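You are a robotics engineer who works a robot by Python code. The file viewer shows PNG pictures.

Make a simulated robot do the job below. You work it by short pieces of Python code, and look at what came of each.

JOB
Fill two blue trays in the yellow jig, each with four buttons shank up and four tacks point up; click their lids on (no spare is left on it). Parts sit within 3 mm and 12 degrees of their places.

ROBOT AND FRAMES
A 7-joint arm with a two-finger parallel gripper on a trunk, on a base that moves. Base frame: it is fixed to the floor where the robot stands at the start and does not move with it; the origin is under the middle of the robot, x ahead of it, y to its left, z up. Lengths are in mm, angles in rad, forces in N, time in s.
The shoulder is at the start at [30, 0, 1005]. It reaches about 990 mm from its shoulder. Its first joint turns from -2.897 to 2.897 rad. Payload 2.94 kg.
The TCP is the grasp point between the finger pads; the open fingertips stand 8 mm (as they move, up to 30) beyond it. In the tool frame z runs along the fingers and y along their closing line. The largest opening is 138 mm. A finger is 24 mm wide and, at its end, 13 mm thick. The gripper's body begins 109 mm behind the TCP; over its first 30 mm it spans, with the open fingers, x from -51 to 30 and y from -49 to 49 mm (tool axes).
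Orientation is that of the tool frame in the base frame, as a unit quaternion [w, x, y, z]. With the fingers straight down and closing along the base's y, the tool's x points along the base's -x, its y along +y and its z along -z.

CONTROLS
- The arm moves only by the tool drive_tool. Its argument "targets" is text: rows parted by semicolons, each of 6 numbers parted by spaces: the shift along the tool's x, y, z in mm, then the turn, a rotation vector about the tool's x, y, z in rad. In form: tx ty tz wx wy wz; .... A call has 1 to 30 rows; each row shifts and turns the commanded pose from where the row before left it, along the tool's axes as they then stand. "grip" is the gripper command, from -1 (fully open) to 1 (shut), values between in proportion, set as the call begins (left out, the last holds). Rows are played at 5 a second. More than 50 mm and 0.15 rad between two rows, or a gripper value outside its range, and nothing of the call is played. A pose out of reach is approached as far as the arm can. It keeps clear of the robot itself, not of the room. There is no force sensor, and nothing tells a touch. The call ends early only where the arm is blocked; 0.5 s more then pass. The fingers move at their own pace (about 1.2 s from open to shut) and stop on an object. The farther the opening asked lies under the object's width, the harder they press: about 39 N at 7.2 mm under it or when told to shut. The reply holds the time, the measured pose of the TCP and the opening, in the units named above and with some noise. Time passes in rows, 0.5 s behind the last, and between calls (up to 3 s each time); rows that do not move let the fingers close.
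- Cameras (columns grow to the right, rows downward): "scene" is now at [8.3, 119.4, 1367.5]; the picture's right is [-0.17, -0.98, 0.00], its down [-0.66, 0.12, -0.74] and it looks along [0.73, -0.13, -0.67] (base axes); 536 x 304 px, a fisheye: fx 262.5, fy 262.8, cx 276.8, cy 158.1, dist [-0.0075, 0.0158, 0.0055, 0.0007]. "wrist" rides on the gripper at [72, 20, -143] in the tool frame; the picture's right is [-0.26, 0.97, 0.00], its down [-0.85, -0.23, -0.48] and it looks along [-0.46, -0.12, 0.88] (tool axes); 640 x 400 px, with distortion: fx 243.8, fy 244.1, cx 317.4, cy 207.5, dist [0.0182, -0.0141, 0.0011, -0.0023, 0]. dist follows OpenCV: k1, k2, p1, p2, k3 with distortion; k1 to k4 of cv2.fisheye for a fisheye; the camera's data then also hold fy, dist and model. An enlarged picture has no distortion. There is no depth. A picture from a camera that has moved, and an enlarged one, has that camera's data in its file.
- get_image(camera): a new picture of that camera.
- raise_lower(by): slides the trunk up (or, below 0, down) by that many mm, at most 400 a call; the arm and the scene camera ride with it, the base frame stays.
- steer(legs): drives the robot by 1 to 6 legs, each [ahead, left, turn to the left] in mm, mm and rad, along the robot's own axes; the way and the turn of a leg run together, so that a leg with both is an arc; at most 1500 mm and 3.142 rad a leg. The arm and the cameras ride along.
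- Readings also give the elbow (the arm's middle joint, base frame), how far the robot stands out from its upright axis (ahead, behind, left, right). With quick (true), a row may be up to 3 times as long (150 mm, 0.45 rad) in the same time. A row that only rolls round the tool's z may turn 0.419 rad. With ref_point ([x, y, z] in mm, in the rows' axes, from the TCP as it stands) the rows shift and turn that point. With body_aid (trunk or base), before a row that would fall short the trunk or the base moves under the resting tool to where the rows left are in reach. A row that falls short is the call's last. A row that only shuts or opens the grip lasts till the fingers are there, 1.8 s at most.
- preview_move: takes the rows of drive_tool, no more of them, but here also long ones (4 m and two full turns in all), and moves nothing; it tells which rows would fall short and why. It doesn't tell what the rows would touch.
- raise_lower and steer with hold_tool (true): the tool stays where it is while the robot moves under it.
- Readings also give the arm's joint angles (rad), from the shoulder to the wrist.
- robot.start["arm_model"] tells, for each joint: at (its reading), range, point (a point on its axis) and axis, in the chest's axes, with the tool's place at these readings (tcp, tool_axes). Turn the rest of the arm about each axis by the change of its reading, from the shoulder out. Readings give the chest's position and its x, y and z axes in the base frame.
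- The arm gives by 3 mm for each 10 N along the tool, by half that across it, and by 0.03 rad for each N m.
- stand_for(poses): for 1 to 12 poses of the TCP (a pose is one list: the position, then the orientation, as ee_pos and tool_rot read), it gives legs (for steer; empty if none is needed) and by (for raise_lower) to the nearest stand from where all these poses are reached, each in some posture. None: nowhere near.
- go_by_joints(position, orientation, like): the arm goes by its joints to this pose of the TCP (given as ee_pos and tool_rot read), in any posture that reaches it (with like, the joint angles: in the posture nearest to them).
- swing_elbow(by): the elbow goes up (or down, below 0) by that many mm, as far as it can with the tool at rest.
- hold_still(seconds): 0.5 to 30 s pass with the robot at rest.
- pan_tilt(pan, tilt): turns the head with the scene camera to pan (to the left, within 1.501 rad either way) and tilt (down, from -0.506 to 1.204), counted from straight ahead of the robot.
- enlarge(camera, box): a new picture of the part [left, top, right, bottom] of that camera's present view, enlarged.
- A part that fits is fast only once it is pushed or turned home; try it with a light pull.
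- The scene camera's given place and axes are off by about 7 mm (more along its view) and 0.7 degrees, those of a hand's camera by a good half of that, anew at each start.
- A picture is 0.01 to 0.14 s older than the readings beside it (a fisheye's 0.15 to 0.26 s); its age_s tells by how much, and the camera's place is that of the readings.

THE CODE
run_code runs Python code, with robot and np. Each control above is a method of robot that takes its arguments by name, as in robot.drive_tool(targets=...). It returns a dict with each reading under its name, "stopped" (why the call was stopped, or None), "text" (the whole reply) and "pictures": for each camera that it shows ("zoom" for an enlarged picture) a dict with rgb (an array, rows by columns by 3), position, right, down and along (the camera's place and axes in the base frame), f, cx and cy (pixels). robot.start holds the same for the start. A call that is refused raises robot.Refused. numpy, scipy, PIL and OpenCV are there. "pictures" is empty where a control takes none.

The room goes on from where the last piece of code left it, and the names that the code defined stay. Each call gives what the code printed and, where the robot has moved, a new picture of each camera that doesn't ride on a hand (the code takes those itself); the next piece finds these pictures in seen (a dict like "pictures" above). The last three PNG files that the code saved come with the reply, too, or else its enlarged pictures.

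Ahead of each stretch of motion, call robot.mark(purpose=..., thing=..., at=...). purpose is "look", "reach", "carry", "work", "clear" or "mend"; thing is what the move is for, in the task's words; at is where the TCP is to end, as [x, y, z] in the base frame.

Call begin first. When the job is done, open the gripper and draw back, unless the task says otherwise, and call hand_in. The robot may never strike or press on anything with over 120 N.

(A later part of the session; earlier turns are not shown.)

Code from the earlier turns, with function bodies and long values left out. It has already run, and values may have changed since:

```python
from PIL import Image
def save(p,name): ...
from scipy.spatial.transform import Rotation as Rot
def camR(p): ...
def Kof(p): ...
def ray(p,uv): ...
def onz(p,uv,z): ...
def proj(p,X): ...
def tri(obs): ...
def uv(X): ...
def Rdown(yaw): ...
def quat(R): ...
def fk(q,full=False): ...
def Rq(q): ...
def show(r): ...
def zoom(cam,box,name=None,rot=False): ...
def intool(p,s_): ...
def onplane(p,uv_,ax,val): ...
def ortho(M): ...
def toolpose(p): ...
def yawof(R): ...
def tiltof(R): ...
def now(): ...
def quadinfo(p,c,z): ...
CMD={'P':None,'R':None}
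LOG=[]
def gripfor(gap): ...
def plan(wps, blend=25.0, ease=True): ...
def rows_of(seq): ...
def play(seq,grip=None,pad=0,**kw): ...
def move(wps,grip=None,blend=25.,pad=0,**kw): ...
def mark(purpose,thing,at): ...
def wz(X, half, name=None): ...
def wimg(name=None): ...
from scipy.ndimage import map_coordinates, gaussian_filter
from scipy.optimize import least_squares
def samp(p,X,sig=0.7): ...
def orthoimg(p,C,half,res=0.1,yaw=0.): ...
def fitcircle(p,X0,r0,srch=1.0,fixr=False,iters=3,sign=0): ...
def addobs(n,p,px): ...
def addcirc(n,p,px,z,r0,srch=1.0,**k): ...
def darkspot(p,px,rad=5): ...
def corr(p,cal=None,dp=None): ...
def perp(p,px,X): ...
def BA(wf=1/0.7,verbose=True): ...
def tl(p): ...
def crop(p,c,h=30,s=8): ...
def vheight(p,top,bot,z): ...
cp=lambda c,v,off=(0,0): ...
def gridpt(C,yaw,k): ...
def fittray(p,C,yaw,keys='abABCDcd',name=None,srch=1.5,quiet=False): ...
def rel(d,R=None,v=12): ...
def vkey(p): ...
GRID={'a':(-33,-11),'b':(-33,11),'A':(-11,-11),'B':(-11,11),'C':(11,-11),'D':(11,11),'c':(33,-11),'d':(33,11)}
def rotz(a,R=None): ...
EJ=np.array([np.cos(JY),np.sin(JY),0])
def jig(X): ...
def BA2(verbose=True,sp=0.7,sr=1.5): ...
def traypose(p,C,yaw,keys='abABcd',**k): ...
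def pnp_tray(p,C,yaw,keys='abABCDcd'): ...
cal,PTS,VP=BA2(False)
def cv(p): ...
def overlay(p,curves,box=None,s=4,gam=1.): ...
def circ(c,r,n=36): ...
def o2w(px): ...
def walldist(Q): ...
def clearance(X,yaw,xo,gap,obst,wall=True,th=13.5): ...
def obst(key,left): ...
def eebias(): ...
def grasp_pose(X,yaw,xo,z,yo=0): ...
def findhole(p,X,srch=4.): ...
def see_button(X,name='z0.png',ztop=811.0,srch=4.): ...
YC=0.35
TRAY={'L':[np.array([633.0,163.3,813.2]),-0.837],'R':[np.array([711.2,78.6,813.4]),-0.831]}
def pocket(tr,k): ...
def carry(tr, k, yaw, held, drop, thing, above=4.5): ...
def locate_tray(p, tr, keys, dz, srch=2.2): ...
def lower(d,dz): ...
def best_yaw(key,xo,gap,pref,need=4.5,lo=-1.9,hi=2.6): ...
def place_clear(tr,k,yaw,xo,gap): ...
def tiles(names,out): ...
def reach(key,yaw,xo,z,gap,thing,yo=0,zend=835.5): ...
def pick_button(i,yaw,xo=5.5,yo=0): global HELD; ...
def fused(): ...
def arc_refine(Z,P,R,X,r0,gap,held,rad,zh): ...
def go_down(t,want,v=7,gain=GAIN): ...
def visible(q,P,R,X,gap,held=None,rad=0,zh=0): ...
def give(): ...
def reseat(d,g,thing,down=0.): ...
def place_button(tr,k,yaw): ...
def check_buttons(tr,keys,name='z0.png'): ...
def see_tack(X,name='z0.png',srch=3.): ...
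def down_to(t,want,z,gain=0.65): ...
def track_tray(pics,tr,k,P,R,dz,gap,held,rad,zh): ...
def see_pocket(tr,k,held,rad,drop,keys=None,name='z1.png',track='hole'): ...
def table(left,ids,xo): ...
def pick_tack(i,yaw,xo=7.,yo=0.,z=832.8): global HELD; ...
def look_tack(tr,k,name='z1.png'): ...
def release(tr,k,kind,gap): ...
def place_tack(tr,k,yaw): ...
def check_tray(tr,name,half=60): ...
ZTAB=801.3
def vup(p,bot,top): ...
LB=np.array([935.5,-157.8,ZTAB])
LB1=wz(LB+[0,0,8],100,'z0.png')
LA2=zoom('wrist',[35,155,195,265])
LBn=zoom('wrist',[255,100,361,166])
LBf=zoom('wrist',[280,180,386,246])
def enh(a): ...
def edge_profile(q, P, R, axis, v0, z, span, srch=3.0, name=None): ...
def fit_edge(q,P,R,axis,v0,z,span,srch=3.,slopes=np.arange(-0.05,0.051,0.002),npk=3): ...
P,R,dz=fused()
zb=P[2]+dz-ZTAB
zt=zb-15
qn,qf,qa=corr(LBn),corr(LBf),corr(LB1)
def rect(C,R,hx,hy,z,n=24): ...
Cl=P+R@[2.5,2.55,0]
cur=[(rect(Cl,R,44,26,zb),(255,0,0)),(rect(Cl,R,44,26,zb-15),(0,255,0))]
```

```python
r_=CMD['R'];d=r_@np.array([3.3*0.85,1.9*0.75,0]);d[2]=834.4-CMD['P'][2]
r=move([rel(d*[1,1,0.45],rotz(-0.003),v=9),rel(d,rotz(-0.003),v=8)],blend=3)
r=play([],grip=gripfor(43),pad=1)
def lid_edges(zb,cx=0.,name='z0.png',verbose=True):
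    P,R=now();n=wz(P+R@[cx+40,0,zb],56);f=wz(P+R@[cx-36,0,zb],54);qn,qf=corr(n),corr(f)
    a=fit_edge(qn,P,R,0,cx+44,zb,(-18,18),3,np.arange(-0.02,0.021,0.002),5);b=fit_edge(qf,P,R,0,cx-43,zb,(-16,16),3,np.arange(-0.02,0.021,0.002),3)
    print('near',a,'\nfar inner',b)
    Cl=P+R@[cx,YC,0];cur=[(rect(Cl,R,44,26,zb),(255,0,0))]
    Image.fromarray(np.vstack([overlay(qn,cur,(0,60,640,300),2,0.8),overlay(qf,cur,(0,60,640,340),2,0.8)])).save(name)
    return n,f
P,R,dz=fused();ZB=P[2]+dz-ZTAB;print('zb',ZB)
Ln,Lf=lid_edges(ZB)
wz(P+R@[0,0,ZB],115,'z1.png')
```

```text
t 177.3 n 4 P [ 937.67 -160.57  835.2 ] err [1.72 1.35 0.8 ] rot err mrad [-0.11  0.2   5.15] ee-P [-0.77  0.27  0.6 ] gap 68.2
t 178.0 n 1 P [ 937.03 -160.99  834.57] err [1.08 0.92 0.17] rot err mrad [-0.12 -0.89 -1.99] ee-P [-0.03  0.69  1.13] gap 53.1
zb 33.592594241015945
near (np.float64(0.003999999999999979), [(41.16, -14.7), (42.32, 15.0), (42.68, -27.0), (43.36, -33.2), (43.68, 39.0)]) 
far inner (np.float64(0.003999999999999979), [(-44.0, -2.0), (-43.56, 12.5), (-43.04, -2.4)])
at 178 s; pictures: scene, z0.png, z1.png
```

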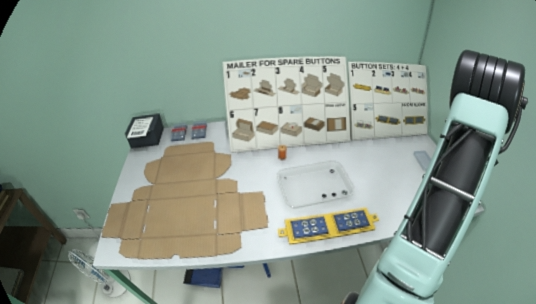

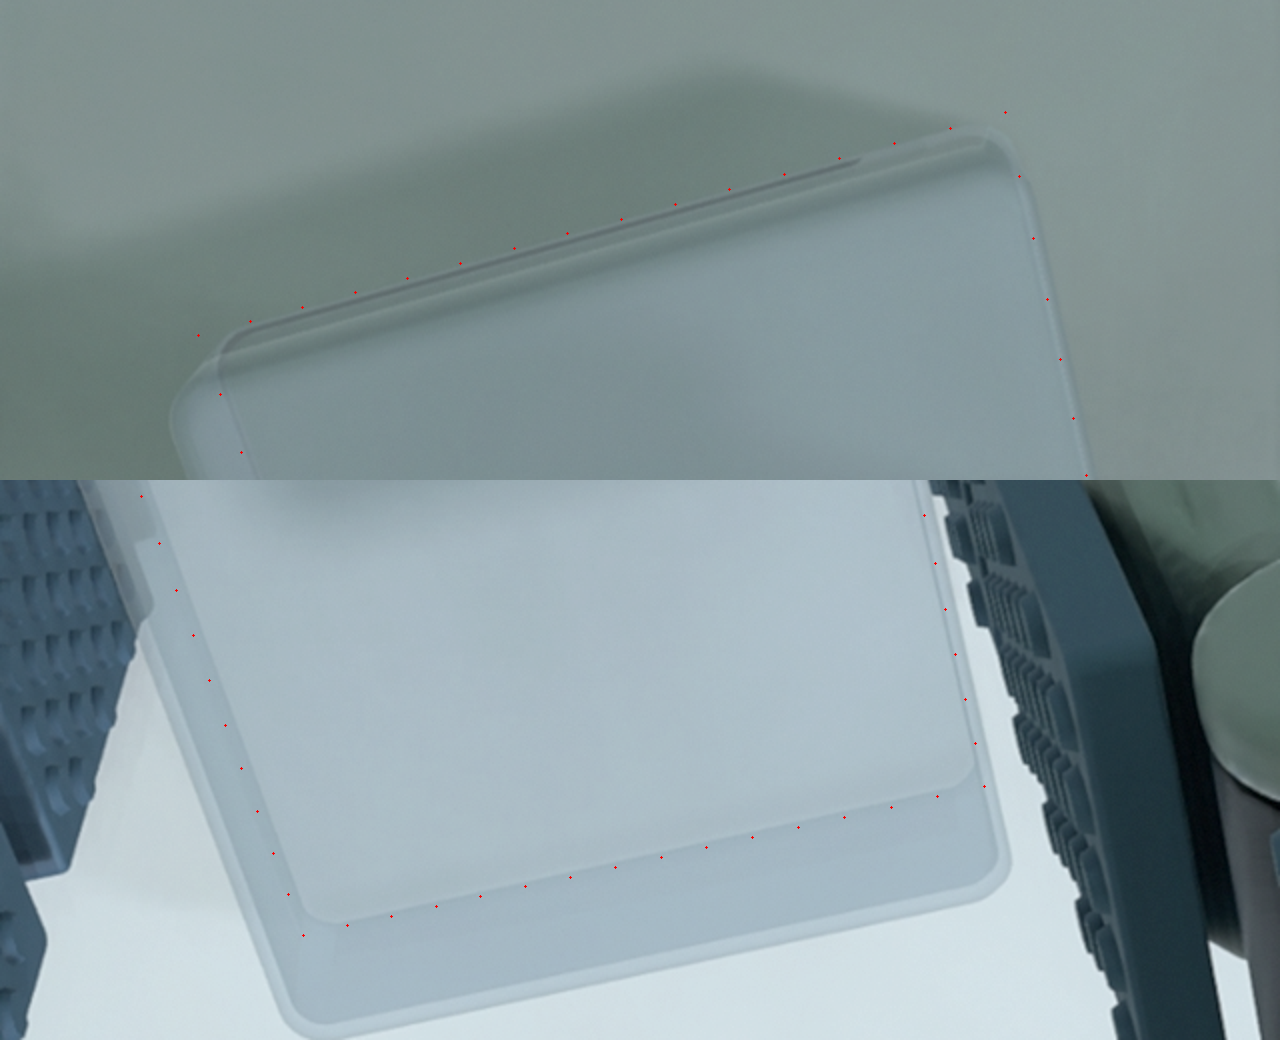

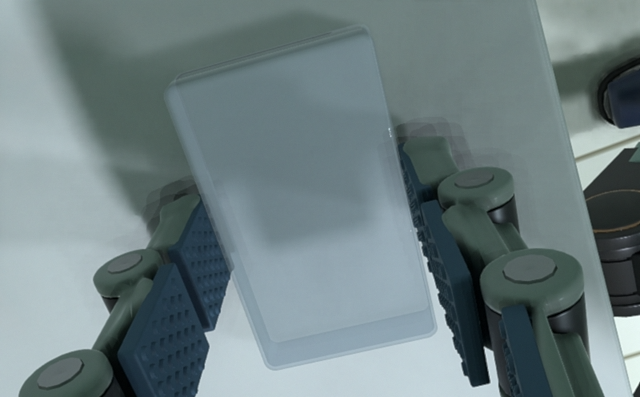

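```python
HL=np.array([-0.55,YC,ZB]);HLY=0.003
TRAY['R'][0][:]=[711.7,77.5,813.5];TRAY['R'][1]=-0.830
def carry_lid(tr,flip=True,above=2.8):
    C,yw=TRAY[tr];R_=Rdown(yw+(np.pi if flip else 0)-HLY);P_=C-R_@HL+[-0.4,-1.0,above]
    mark('carry','lid',P_-[0,0,above+3.3]);p=CMD['P']
    return move([((p[0],p[1],872),CMD['R'],22),((P_[0],P_[1],874),R_,44),(P_,R_,12)],blend=16)
def tray_under_lid(tr,name='z0.png'):
    P,R,dz=fused();n=wz(P+R@[24,0,HL[2]],62);f=wz(P+R@[-22,0,HL[2]],56);T=wz(TRAY[tr][0],110)
    q=corr(n);o=q['position'];C,yaw=TRAY[tr];C=C.copy();C[2]-=dz;l=LOG[-1]
    C[:2]+=(0.4*(l['P']-np.array(l['r']['ee_pos']))+0.3*(l['P']-l['cP']-[0,1.,0]))[:2]
    x=np.r_[C,yaw];x0=x.copy();qs=[corr(p) for p in (n,f,T)]
    for it,s in enumerate((2.6,1.0,0.6,0.45)):
        E=[];G=[];RR=[]
        for a in GRID:
            r0=4.93 if a.islower() else 9.88;c=gridpt(x[:3],x[3],a);ang=np.linspace(0,2*np.pi,60,endpoint=False);D=np.c_[np.cos(ang),np.sin(ang),0*ang]
            to=(o-c)*[1,1,0];to/=np.linalg.norm(to);D=D[D@to>(-0.2 if a.isupper() else -2)];rr=np.arange(-s,s+.01,0.04);Xs=c+D[:,None,:]*(r0+rr)[None,:,None];I=samp(qs[0],Xs)
            for q_ in qs[1:]:
                bad=np.isnan(I).any((1,2))
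                if bad.any(): I[bad]=samp(q_,Xs[bad])
            bl=I[...,2]-0.5*(I[...,0]+I[...,1]);g=np.gradient(gaussian_filter(np.nan_to_num(bl),(0.7,2.5))+0*bl,axis=1)
            good=~np.isnan(g).any(1);g=np.nan_to_num(g);j=g.argmax(1);good&=(j>0)&(j<len(rr)-1)
            for i in np.where(good)[0]: E.append(c+D[i]*(r0+rr[j[i]]));G.append(gridpt((0,0,0),0,a));RR.append(r0)
        E,G,RR=map(np.array,(E,G,RR))
        def res(x):
            Ei=o+(E-o)*((x[2]-o[2])/(E[:,2]-o[2]))[:,None];return np.linalg.norm((Ei-Rot.from_euler('z',x[3]).apply(G)-x[:3])[:,:2],axis=1)-RR
        if it==0:
            best=max(((np.sum(np.exp(-(res(x+[a,b,0,0])/0.25)**2)),a,b) for a in np.arange(-2.6,2.7,.2) for b in np.arange(-2.6,2.7,.2)));x=x+[best[1],best[2],0,0];continue
        so=least_squares(lambda x:np.r_[np.sqrt(np.log1p((res(x)/0.15)**2))*np.sign(res(x))*0.5,(x[2]-x0[2])/1.5,(x[3]-x0[3])/0.01],x,x_scale=[1,1,1,.01]);x=so.x
    rs=res(x);print('tray',tr,x[:3],'yaw %.4f'%x[3],'dz vis %.2f'%(x[2]-x0[2]),'n',len(rs),'inl',int((abs(rs)<0.2).sum()))
    d=x[:3]-(P+R@HL);dy=(x[3]-yawof(R)-HLY+np.pi/2)%np.pi-np.pi/2
    print('tray top - lid rim',d,'in tool',R.T@d,'dyaw %.4f'%dy,'tool tilt mrad',tiltof(R)*1000)
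    Rt=Rot.from_euler('z',x[3]).as_matrix()
    cur=[(circ(gridpt(x[:3],x[3],a),9.88 if a.isupper() else 4.93,24),(255,0,0)) for a in GRID]+[(rect(x[:3],Rt,42,24,0),(255,0,0)),(rect(P+R@HL,R,44.25,26.3,0),(0,255,0))]
    Image.fromarray(np.vstack([overlay(qs[0],cur,None,2,0.8),overlay(qs[1],cur,None,2,0.8)])).save(name)
    return d,dy,(n,f,T),x
r=carry_lid('R')
d,dy,pics,x=tray_under_lid('R')
```

```text
t 180.8 n 12 P [711.63  77.06 849.89] err [-0.3   0.74 -0.01] rot err mrad [1.64 5.21 2.93] ee-P [0.97 0.44 0.91] gap 53.1
tray R [711.56  77.62 814.3 ] yaw -0.8308 dz vis 1.13 n 376 inl 338
tray top - lid rim [ 0.74  0.33 -2.  ] in tool [ 0.26 -0.77  1.99] dyaw -0.0037 tool tilt mrad [-5.21  1.64]
at 181 s; pictures: scene, z0.png
```

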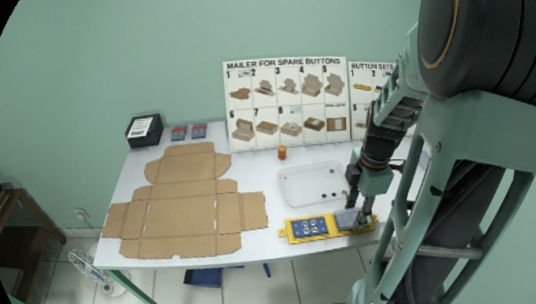

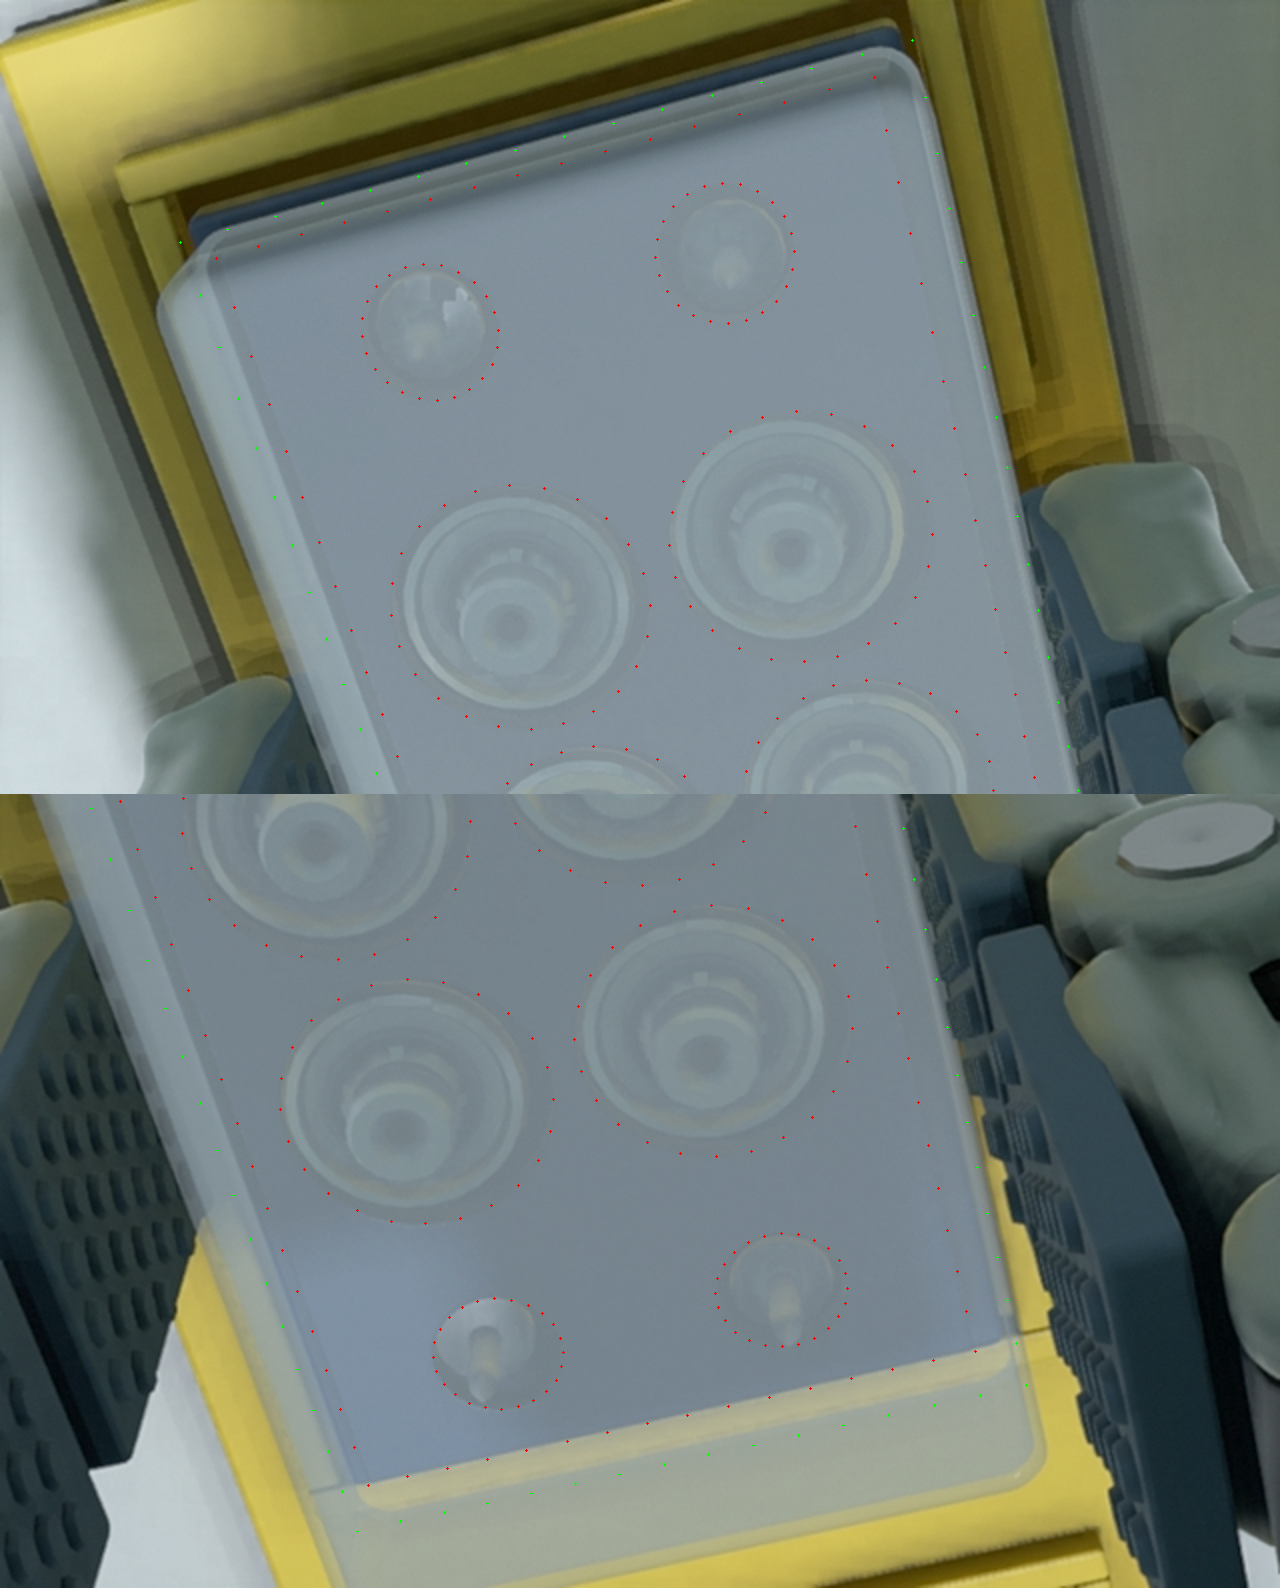

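```python
dd=np.array([d[0]*0.7,d[1]*0.7,-5.8]);Rn=rotz(dy*0.7)
r=play([(CMD['P']+dd*[a,a,b],Rn) for a,b in ((.8,.15),(1,.45),(1,.75),(1,1))])
d,dy,pics,x=tray_under_lid('R');print('give',give())
```

```text
t 181.8 n 4 P [714.31  76.45 845.9 ] err [ 1.86 -0.1   1.81] rot err mrad [0.06 2.78 5.04] ee-P [-1.41 -0.15  1.3 ] gap 53.1
tray R [713.49  76.78 814.01] yaw -0.8309 dz vis 0.15 n 376 inl 341
tray top - lid rim [-0.09  0.15  1.7 ] in tool [-0.18 -0.03 -1.7 ] dyaw -0.0034 tool tilt mrad [-2.78  0.06]
give 2.269779149615993
at 182 s; pictures: scene, z0.png
```

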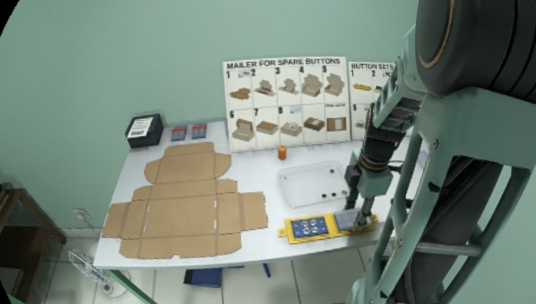

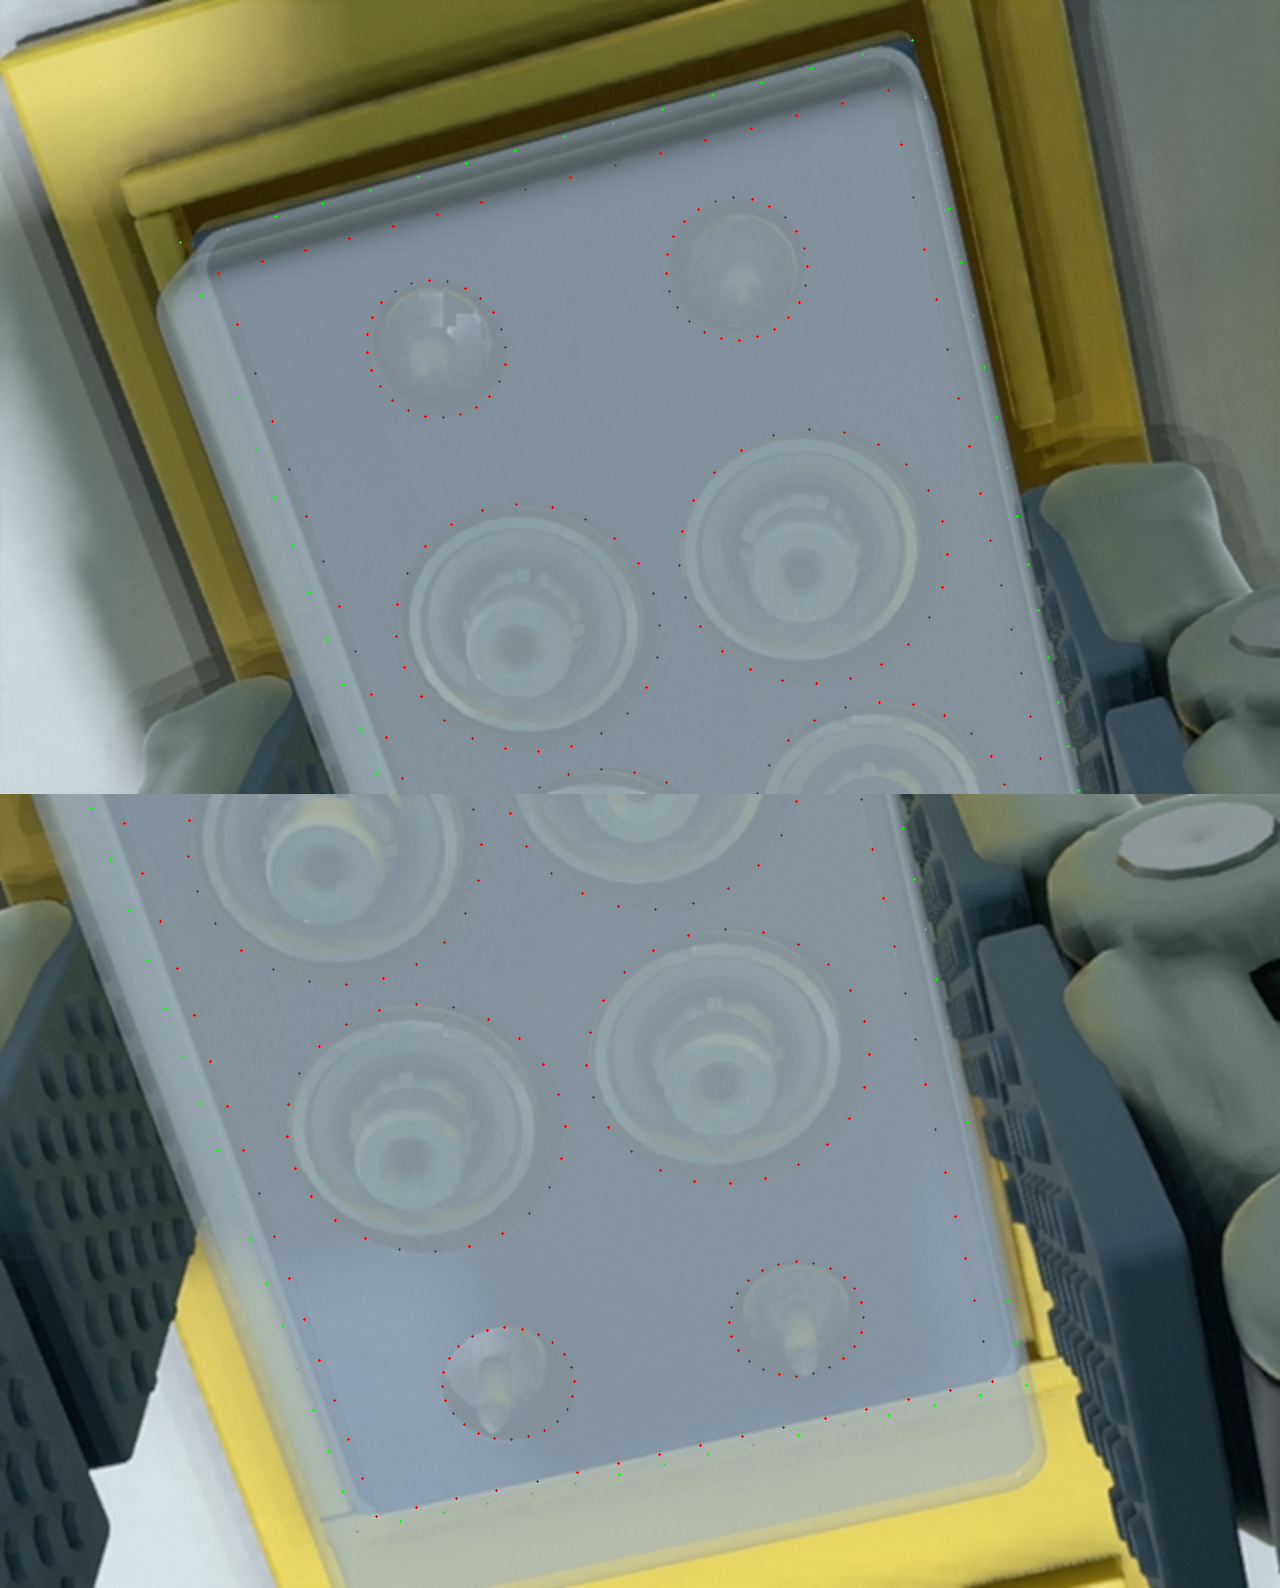

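```python
mark('work','lid',CMD['P']+[0,0,0])
p=CMD['P'].copy()
r=play([(p+[0,0,-z_],CMD['R']) for z_ in (2.5,5,7.5,9)])
def fused():
    l=LOG[-1];ee=np.array(l['r']['ee_pos']);P,R=now()
    z=(5*(l['cP'][2]+0.4)+2*P[2]+4*(ee[2]-0.28))/11 if give()<1.8 else (2*P[2]+4*(ee[2]-0.28))/6
    return P,R,z-P[2]
d,dy,pics,x=tray_under_lid('R');print('give',give())
Ln,Lf=lid_edges(ZB,-0.55,'z1.png')
```

```text
t 182.8 n 4 P [713.78  77.57 845.27] err [ 1.34  1.01 10.18] rot err mrad [ 0.12 -1.17  4.82] ee-P [0.12 1.43 0.93] gap 53.1
tray R [713.03  77.91 813.4 ] yaw -0.8301 dz vis 0.33 n 376 inl 334
tray top - lid rim [-0.16  0.17  1.72] in tool [-0.23  0.01 -1.72] dyaw -0.0023 tool tilt mrad [1.16 0.12]
give 10.399516022451557
near (np.float64(0.003999999999999979), [(41.17, -38.2), (42.69, -32.8), (43.93, -167.4), (44.57, -143.1), (46.09, 153.4)]) 
far inner (np.float64(-1.734723475976807e-17), [(-46.15, 2.5), (-44.23, 4.5), (-43.79, -31.1)])
at 183 s; pictures: scene, z0.png, z1.png
```

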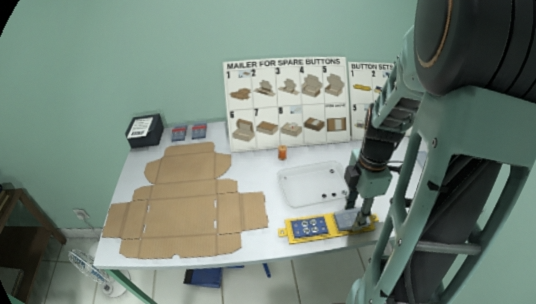

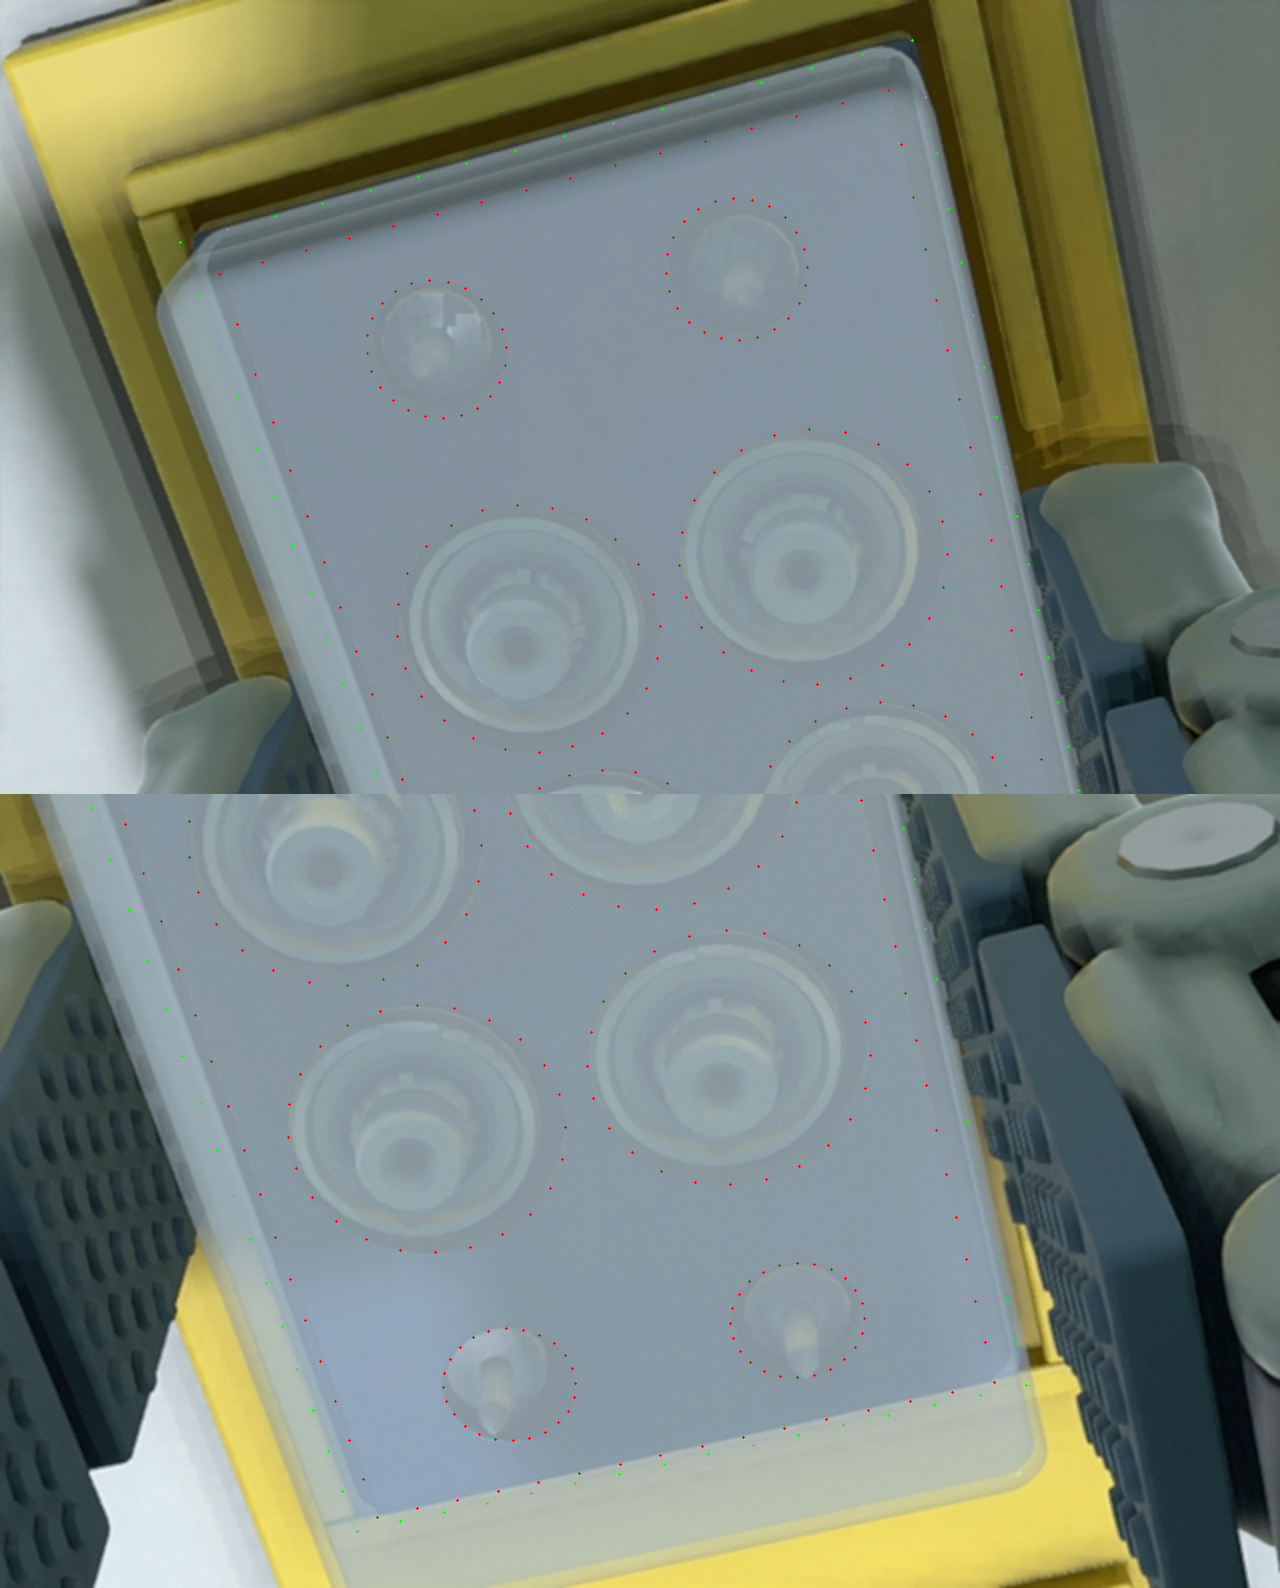

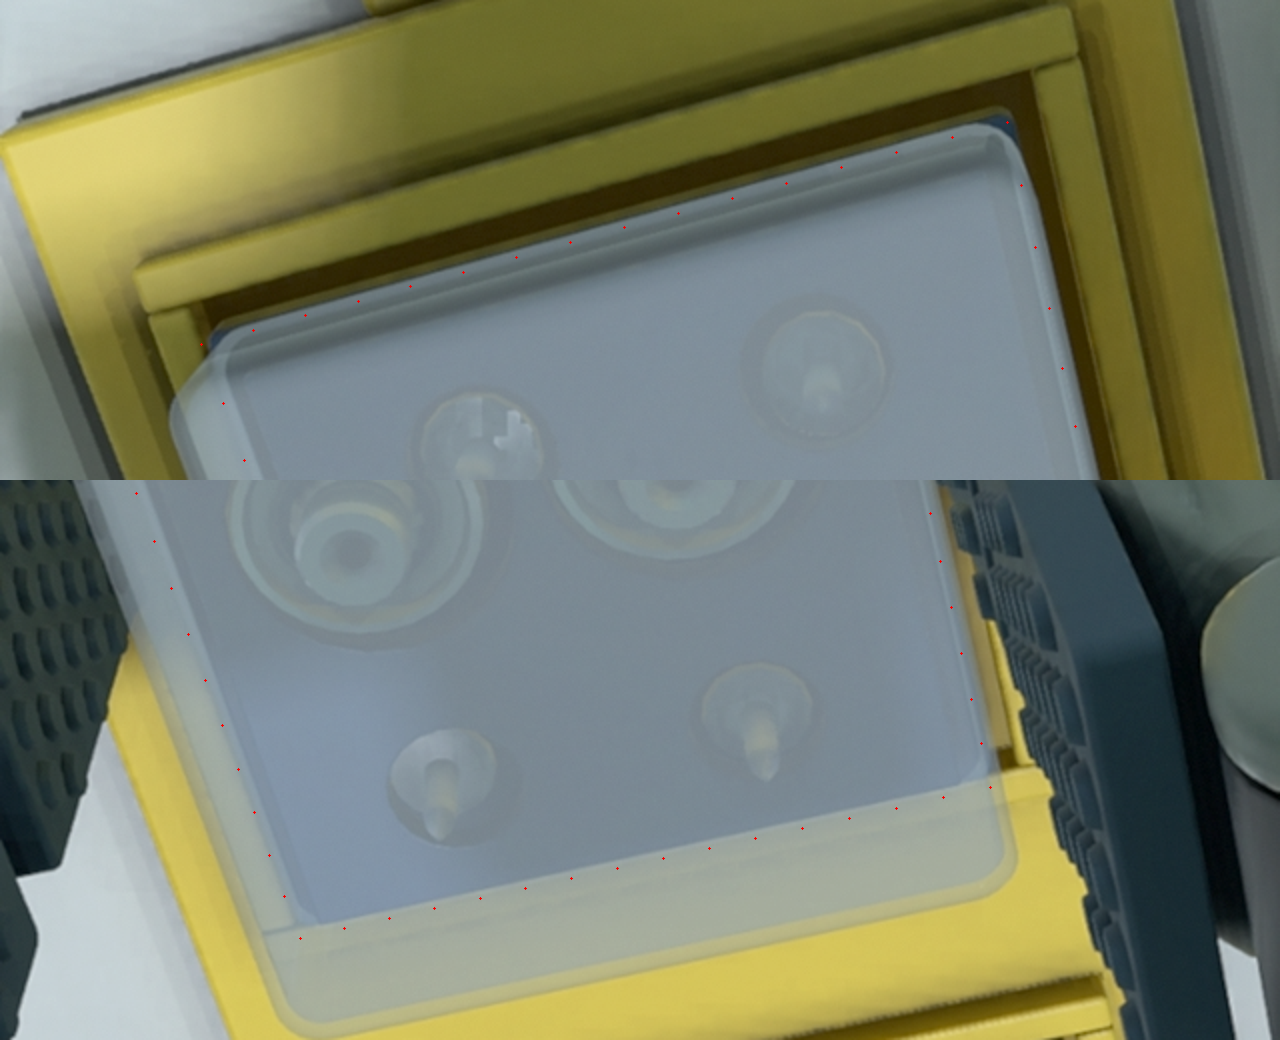

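```python
p=CMD['P'].copy();Z0=wz(TRAY['R'][0]+30*EJ,70)
r=play([(p+[0,0,z_],CMD['R']) for z_ in (4,8,11,12.8)])
d,dy,pics,x=tray_under_lid('R','/tmp/im/a.png');print('give',give())
Z1=wz(TRAY['R'][0]+30*EJ,70)
Image.fromarray(np.vstack([Z0['rgb'],Z1['rgb']])).resize((960,1191),Image.BICUBIC).save('z0.png')
for Z in (Z0,Z1):
    P,R=toolpose(Z);q=corr(Z);print(P,fitcircle(q,onz(q,proj(q,PTS['bolt2']),805.8),3.6,1.2))
```

```text
t 184.0 n 4 P [713.16  78.09 848.3 ] err [0.71 1.53 0.41] rot err mrad [0.7  1.63 3.71] ee-P [0.04 0.21 0.9 ] gap 53.1
tray R [712.33  78.42 816.48] yaw -0.8323 dz vis 3.20 n 376 inl 340
tray top - lid rim [-0.14  0.14  1.77] in tool [-0.2   0.01 -1.77] dyaw -0.0034 tool tilt mrad [-1.64  0.7 ]
give 0.6110720987396967
numpy/_core/fromnumeric.py:3860: RuntimeWarning: Mean of empty slice.
  return _methods._mean(a, axis=axis, dtype=dtype,
numpy/_core/_methods.py:144: RuntimeWarning: invalid value encountered in scalar divide
  ret = ret.dtype.type(ret / rcount)
[713.78  77.57 845.27] (array([758.85,  26.79, 805.8 ]), np.float64(3.6), nan, 0)
[713.16  78.09 848.3 ] (array([758.85,  26.79, 805.8 ]), np.float64(3.6), nan, 0)
at 184 s; pictures: scene, a.png, z0.png
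```

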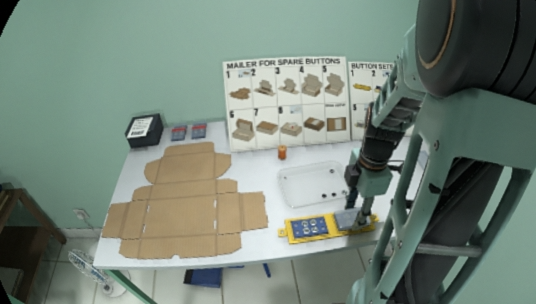

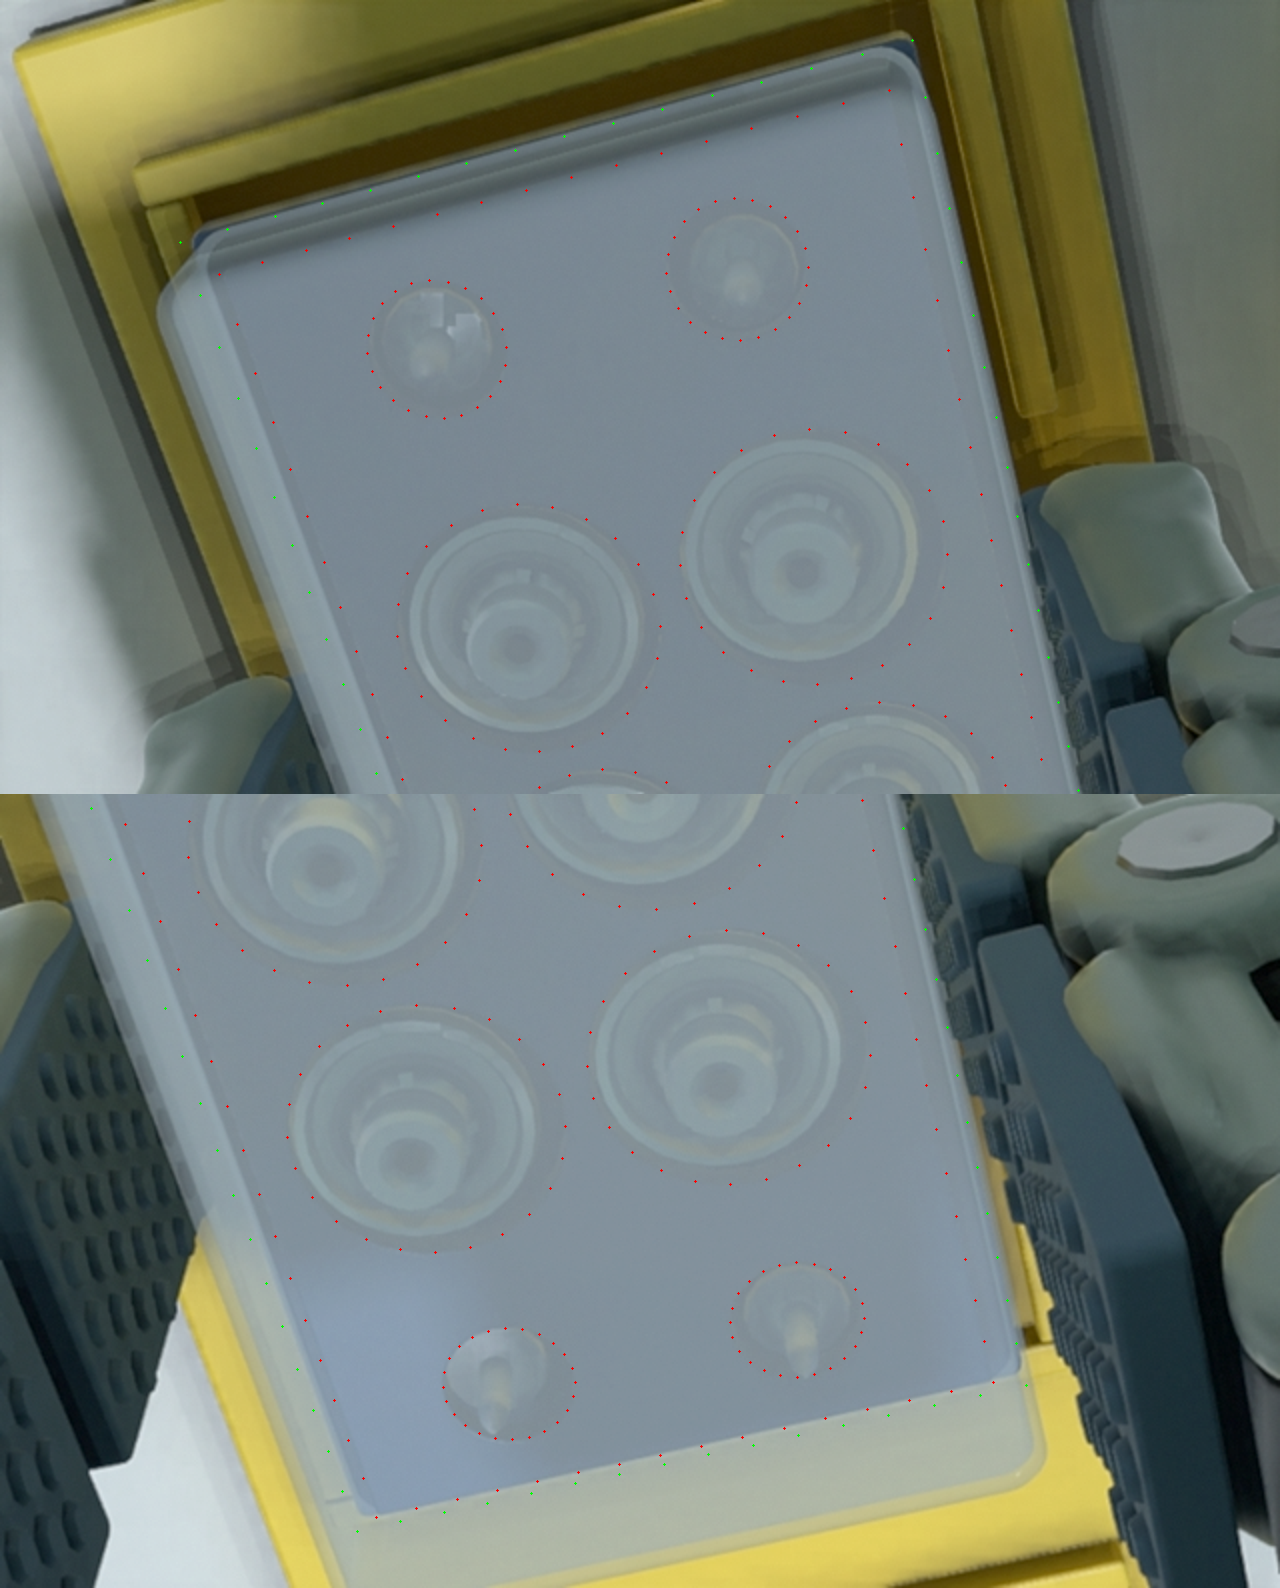

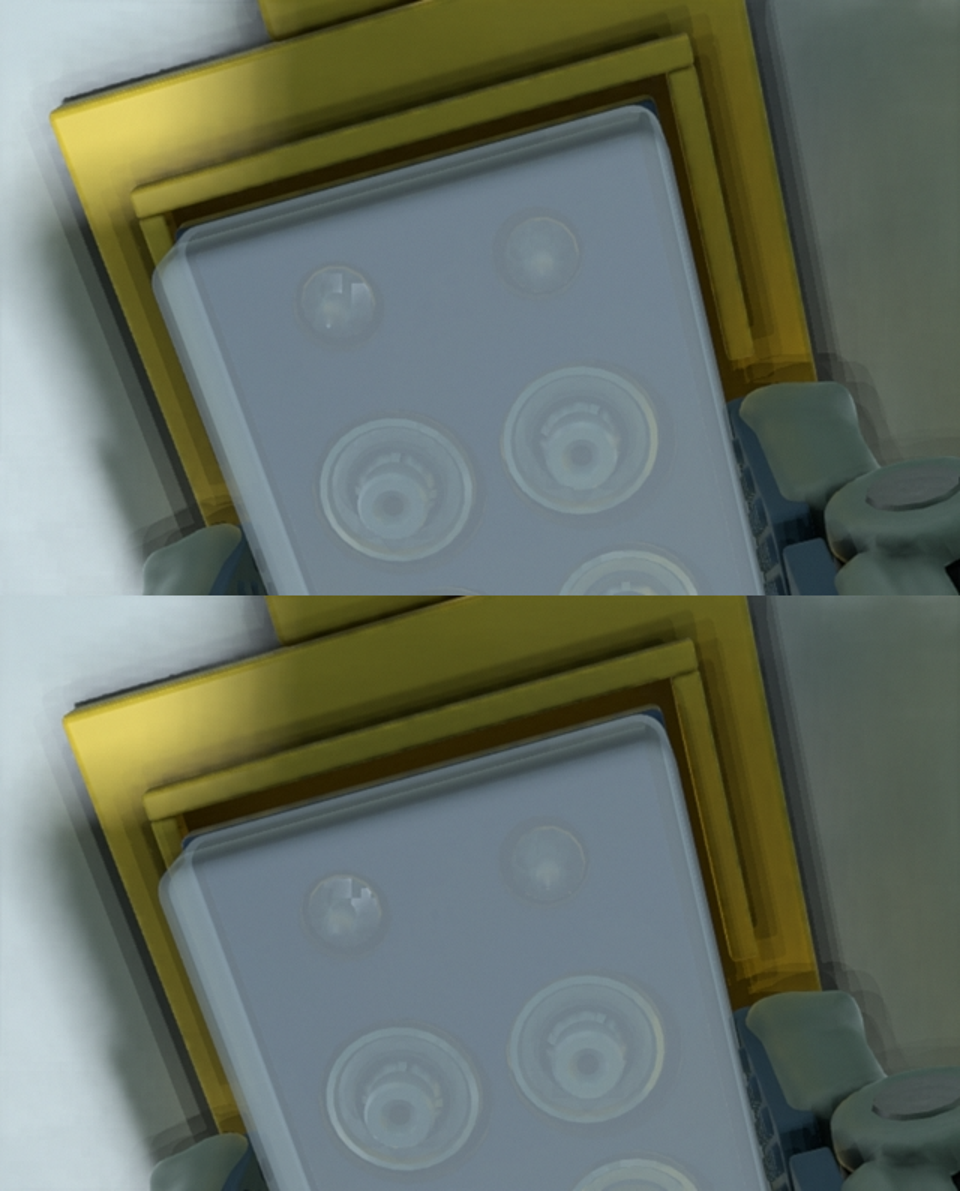

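```python
def slot_offset(name='z0.png',lift=3.):
    P,R=now();Z=wz(P+R@[36,0,38],64);q=corr(Z);zb=HL[2]-1.75+7.0;zr=zb+lift-3.0
    print('end',fit_edge(q,P,R,0,46,zr,(-18,18),3.5,np.arange(-0.02,0.021,0.002),6))
    print('right',fit_edge(q,P,R,1,28.5,zr,(18,40),3.5,np.arange(-0.02,0.021,0.002),6))
    print('left',fit_edge(q,P,R,1,-29.5,zr,(24,42),4,np.arange(-0.02,0.021,0.002),6))
    Image.fromarray(overlay(q,[(rect(P+R@[HL[0]-0.2,YC,0],R,45.15,27.8,zr,40),(255,0,0))],None,2,0.7)).save(name)
slot_offset()
```

```text
end (np.float64(-1.734723475976807e-17), [(43.02, -99.9), (43.78, -143.0), (45.98, 89.2), (47.78, 5.5), (48.34, 9.1), (49.06, -129.2)])
right (np.float64(-0.00800000000000001), [(27.48, -198.7), (28.48, 155.1), (28.84, -102.4), (29.16, 43.8), (29.36, 46.0), (31.72, -134.5)])
left (np.float64(0.007999999999999976), [(-32.1, -36.5), (-31.5, 81.9), (-30.18, 29.6), (-29.5, 25.0), (-27.22, 7.0), (-26.58, -26.1)])
at 184 s; pictures: z0.png
```

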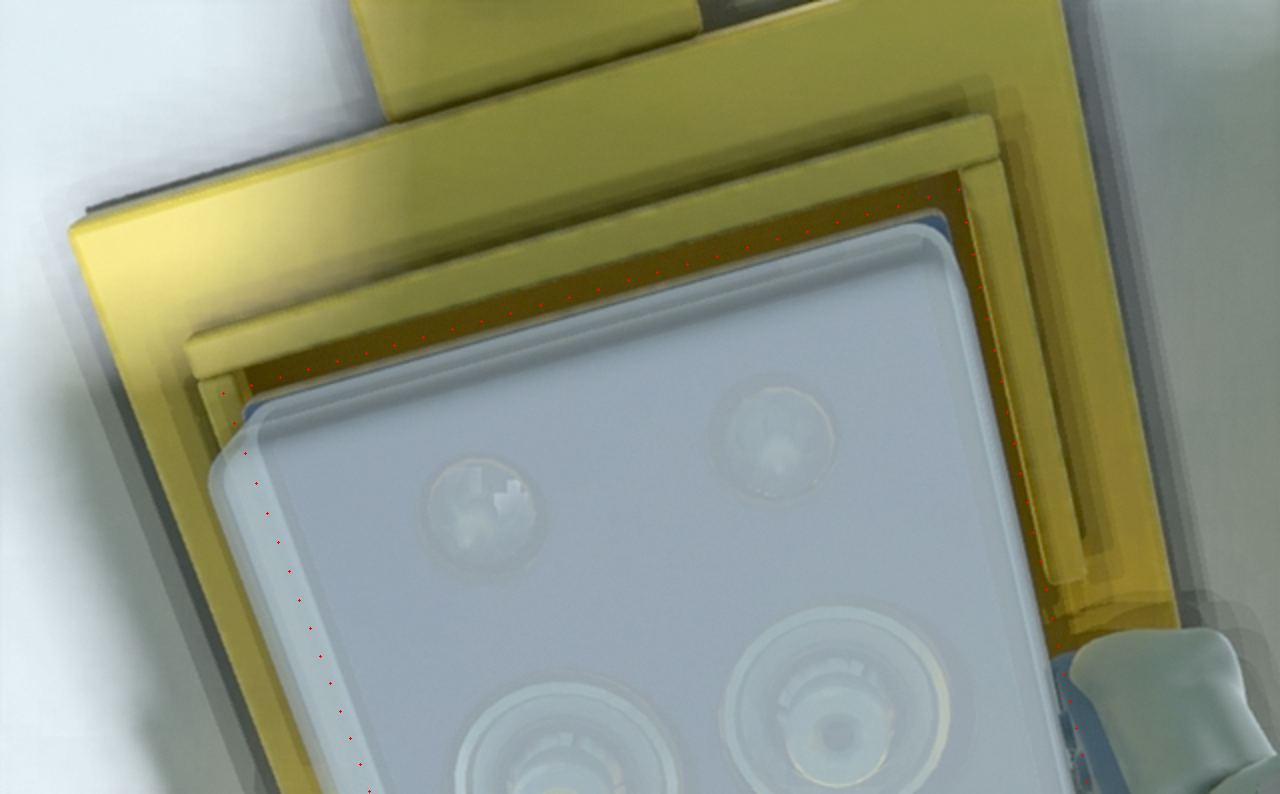

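```python
mark('carry','blue tray with its lid',CMD['P']+[0,0,-3])
p=CMD['P'].copy();dd=CMD['R']@np.array([1.3,0.2,0])
r=play([(p+dd*a+[0,0,-z_],CMD['R']) for a,z_ in ((.8,0.3),(1,2),(1,4))])
d,dy,pics,x=tray_under_lid('R','/tmp/im/a.png');print('give',give())
slot_offset('z0.png',0.)
```

```text
t 184.8 n 3 P [713.75  76.65 847.24] err [0.58 1.19 3.34] rot err mrad [-0.65  2.35  2.3 ] ee-P [ 1.25  1.25 -0.24] gap 53.1
tray R [712.88  76.98 815.3 ] yaw -0.8334 dz vis 1.46 n 376 inl 333
tray top - lid rim [-0.16  0.18  1.66] in tool [-0.25 -0.   -1.66] dyaw -0.0031 tool tilt mrad [-2.35 -0.65]
give 2.808020838226934
end (np.float64(0.001999999999999981), [(43.54, -163.9), (44.22, -144.8), (44.66, 106.6), (47.74, -131.4), (48.38, 49.0), (48.9, 37.4)])
right (np.float64(-0.00800000000000001), [(26.16, 21.3), (27.4, -202.9), (28.44, 118.6), (28.76, -44.9), (29.04, 59.4), (31.68, -141.4)])
left (np.float64(-0.0020000000000000157), [(-31.62, -36.0), (-30.3, 83.2), (-29.54, 14.1), (-28.98, 53.0), (-28.14, 4.1), (-26.06, 5.8)])
at 185 s; pictures: scene, a.png, z0.png
```

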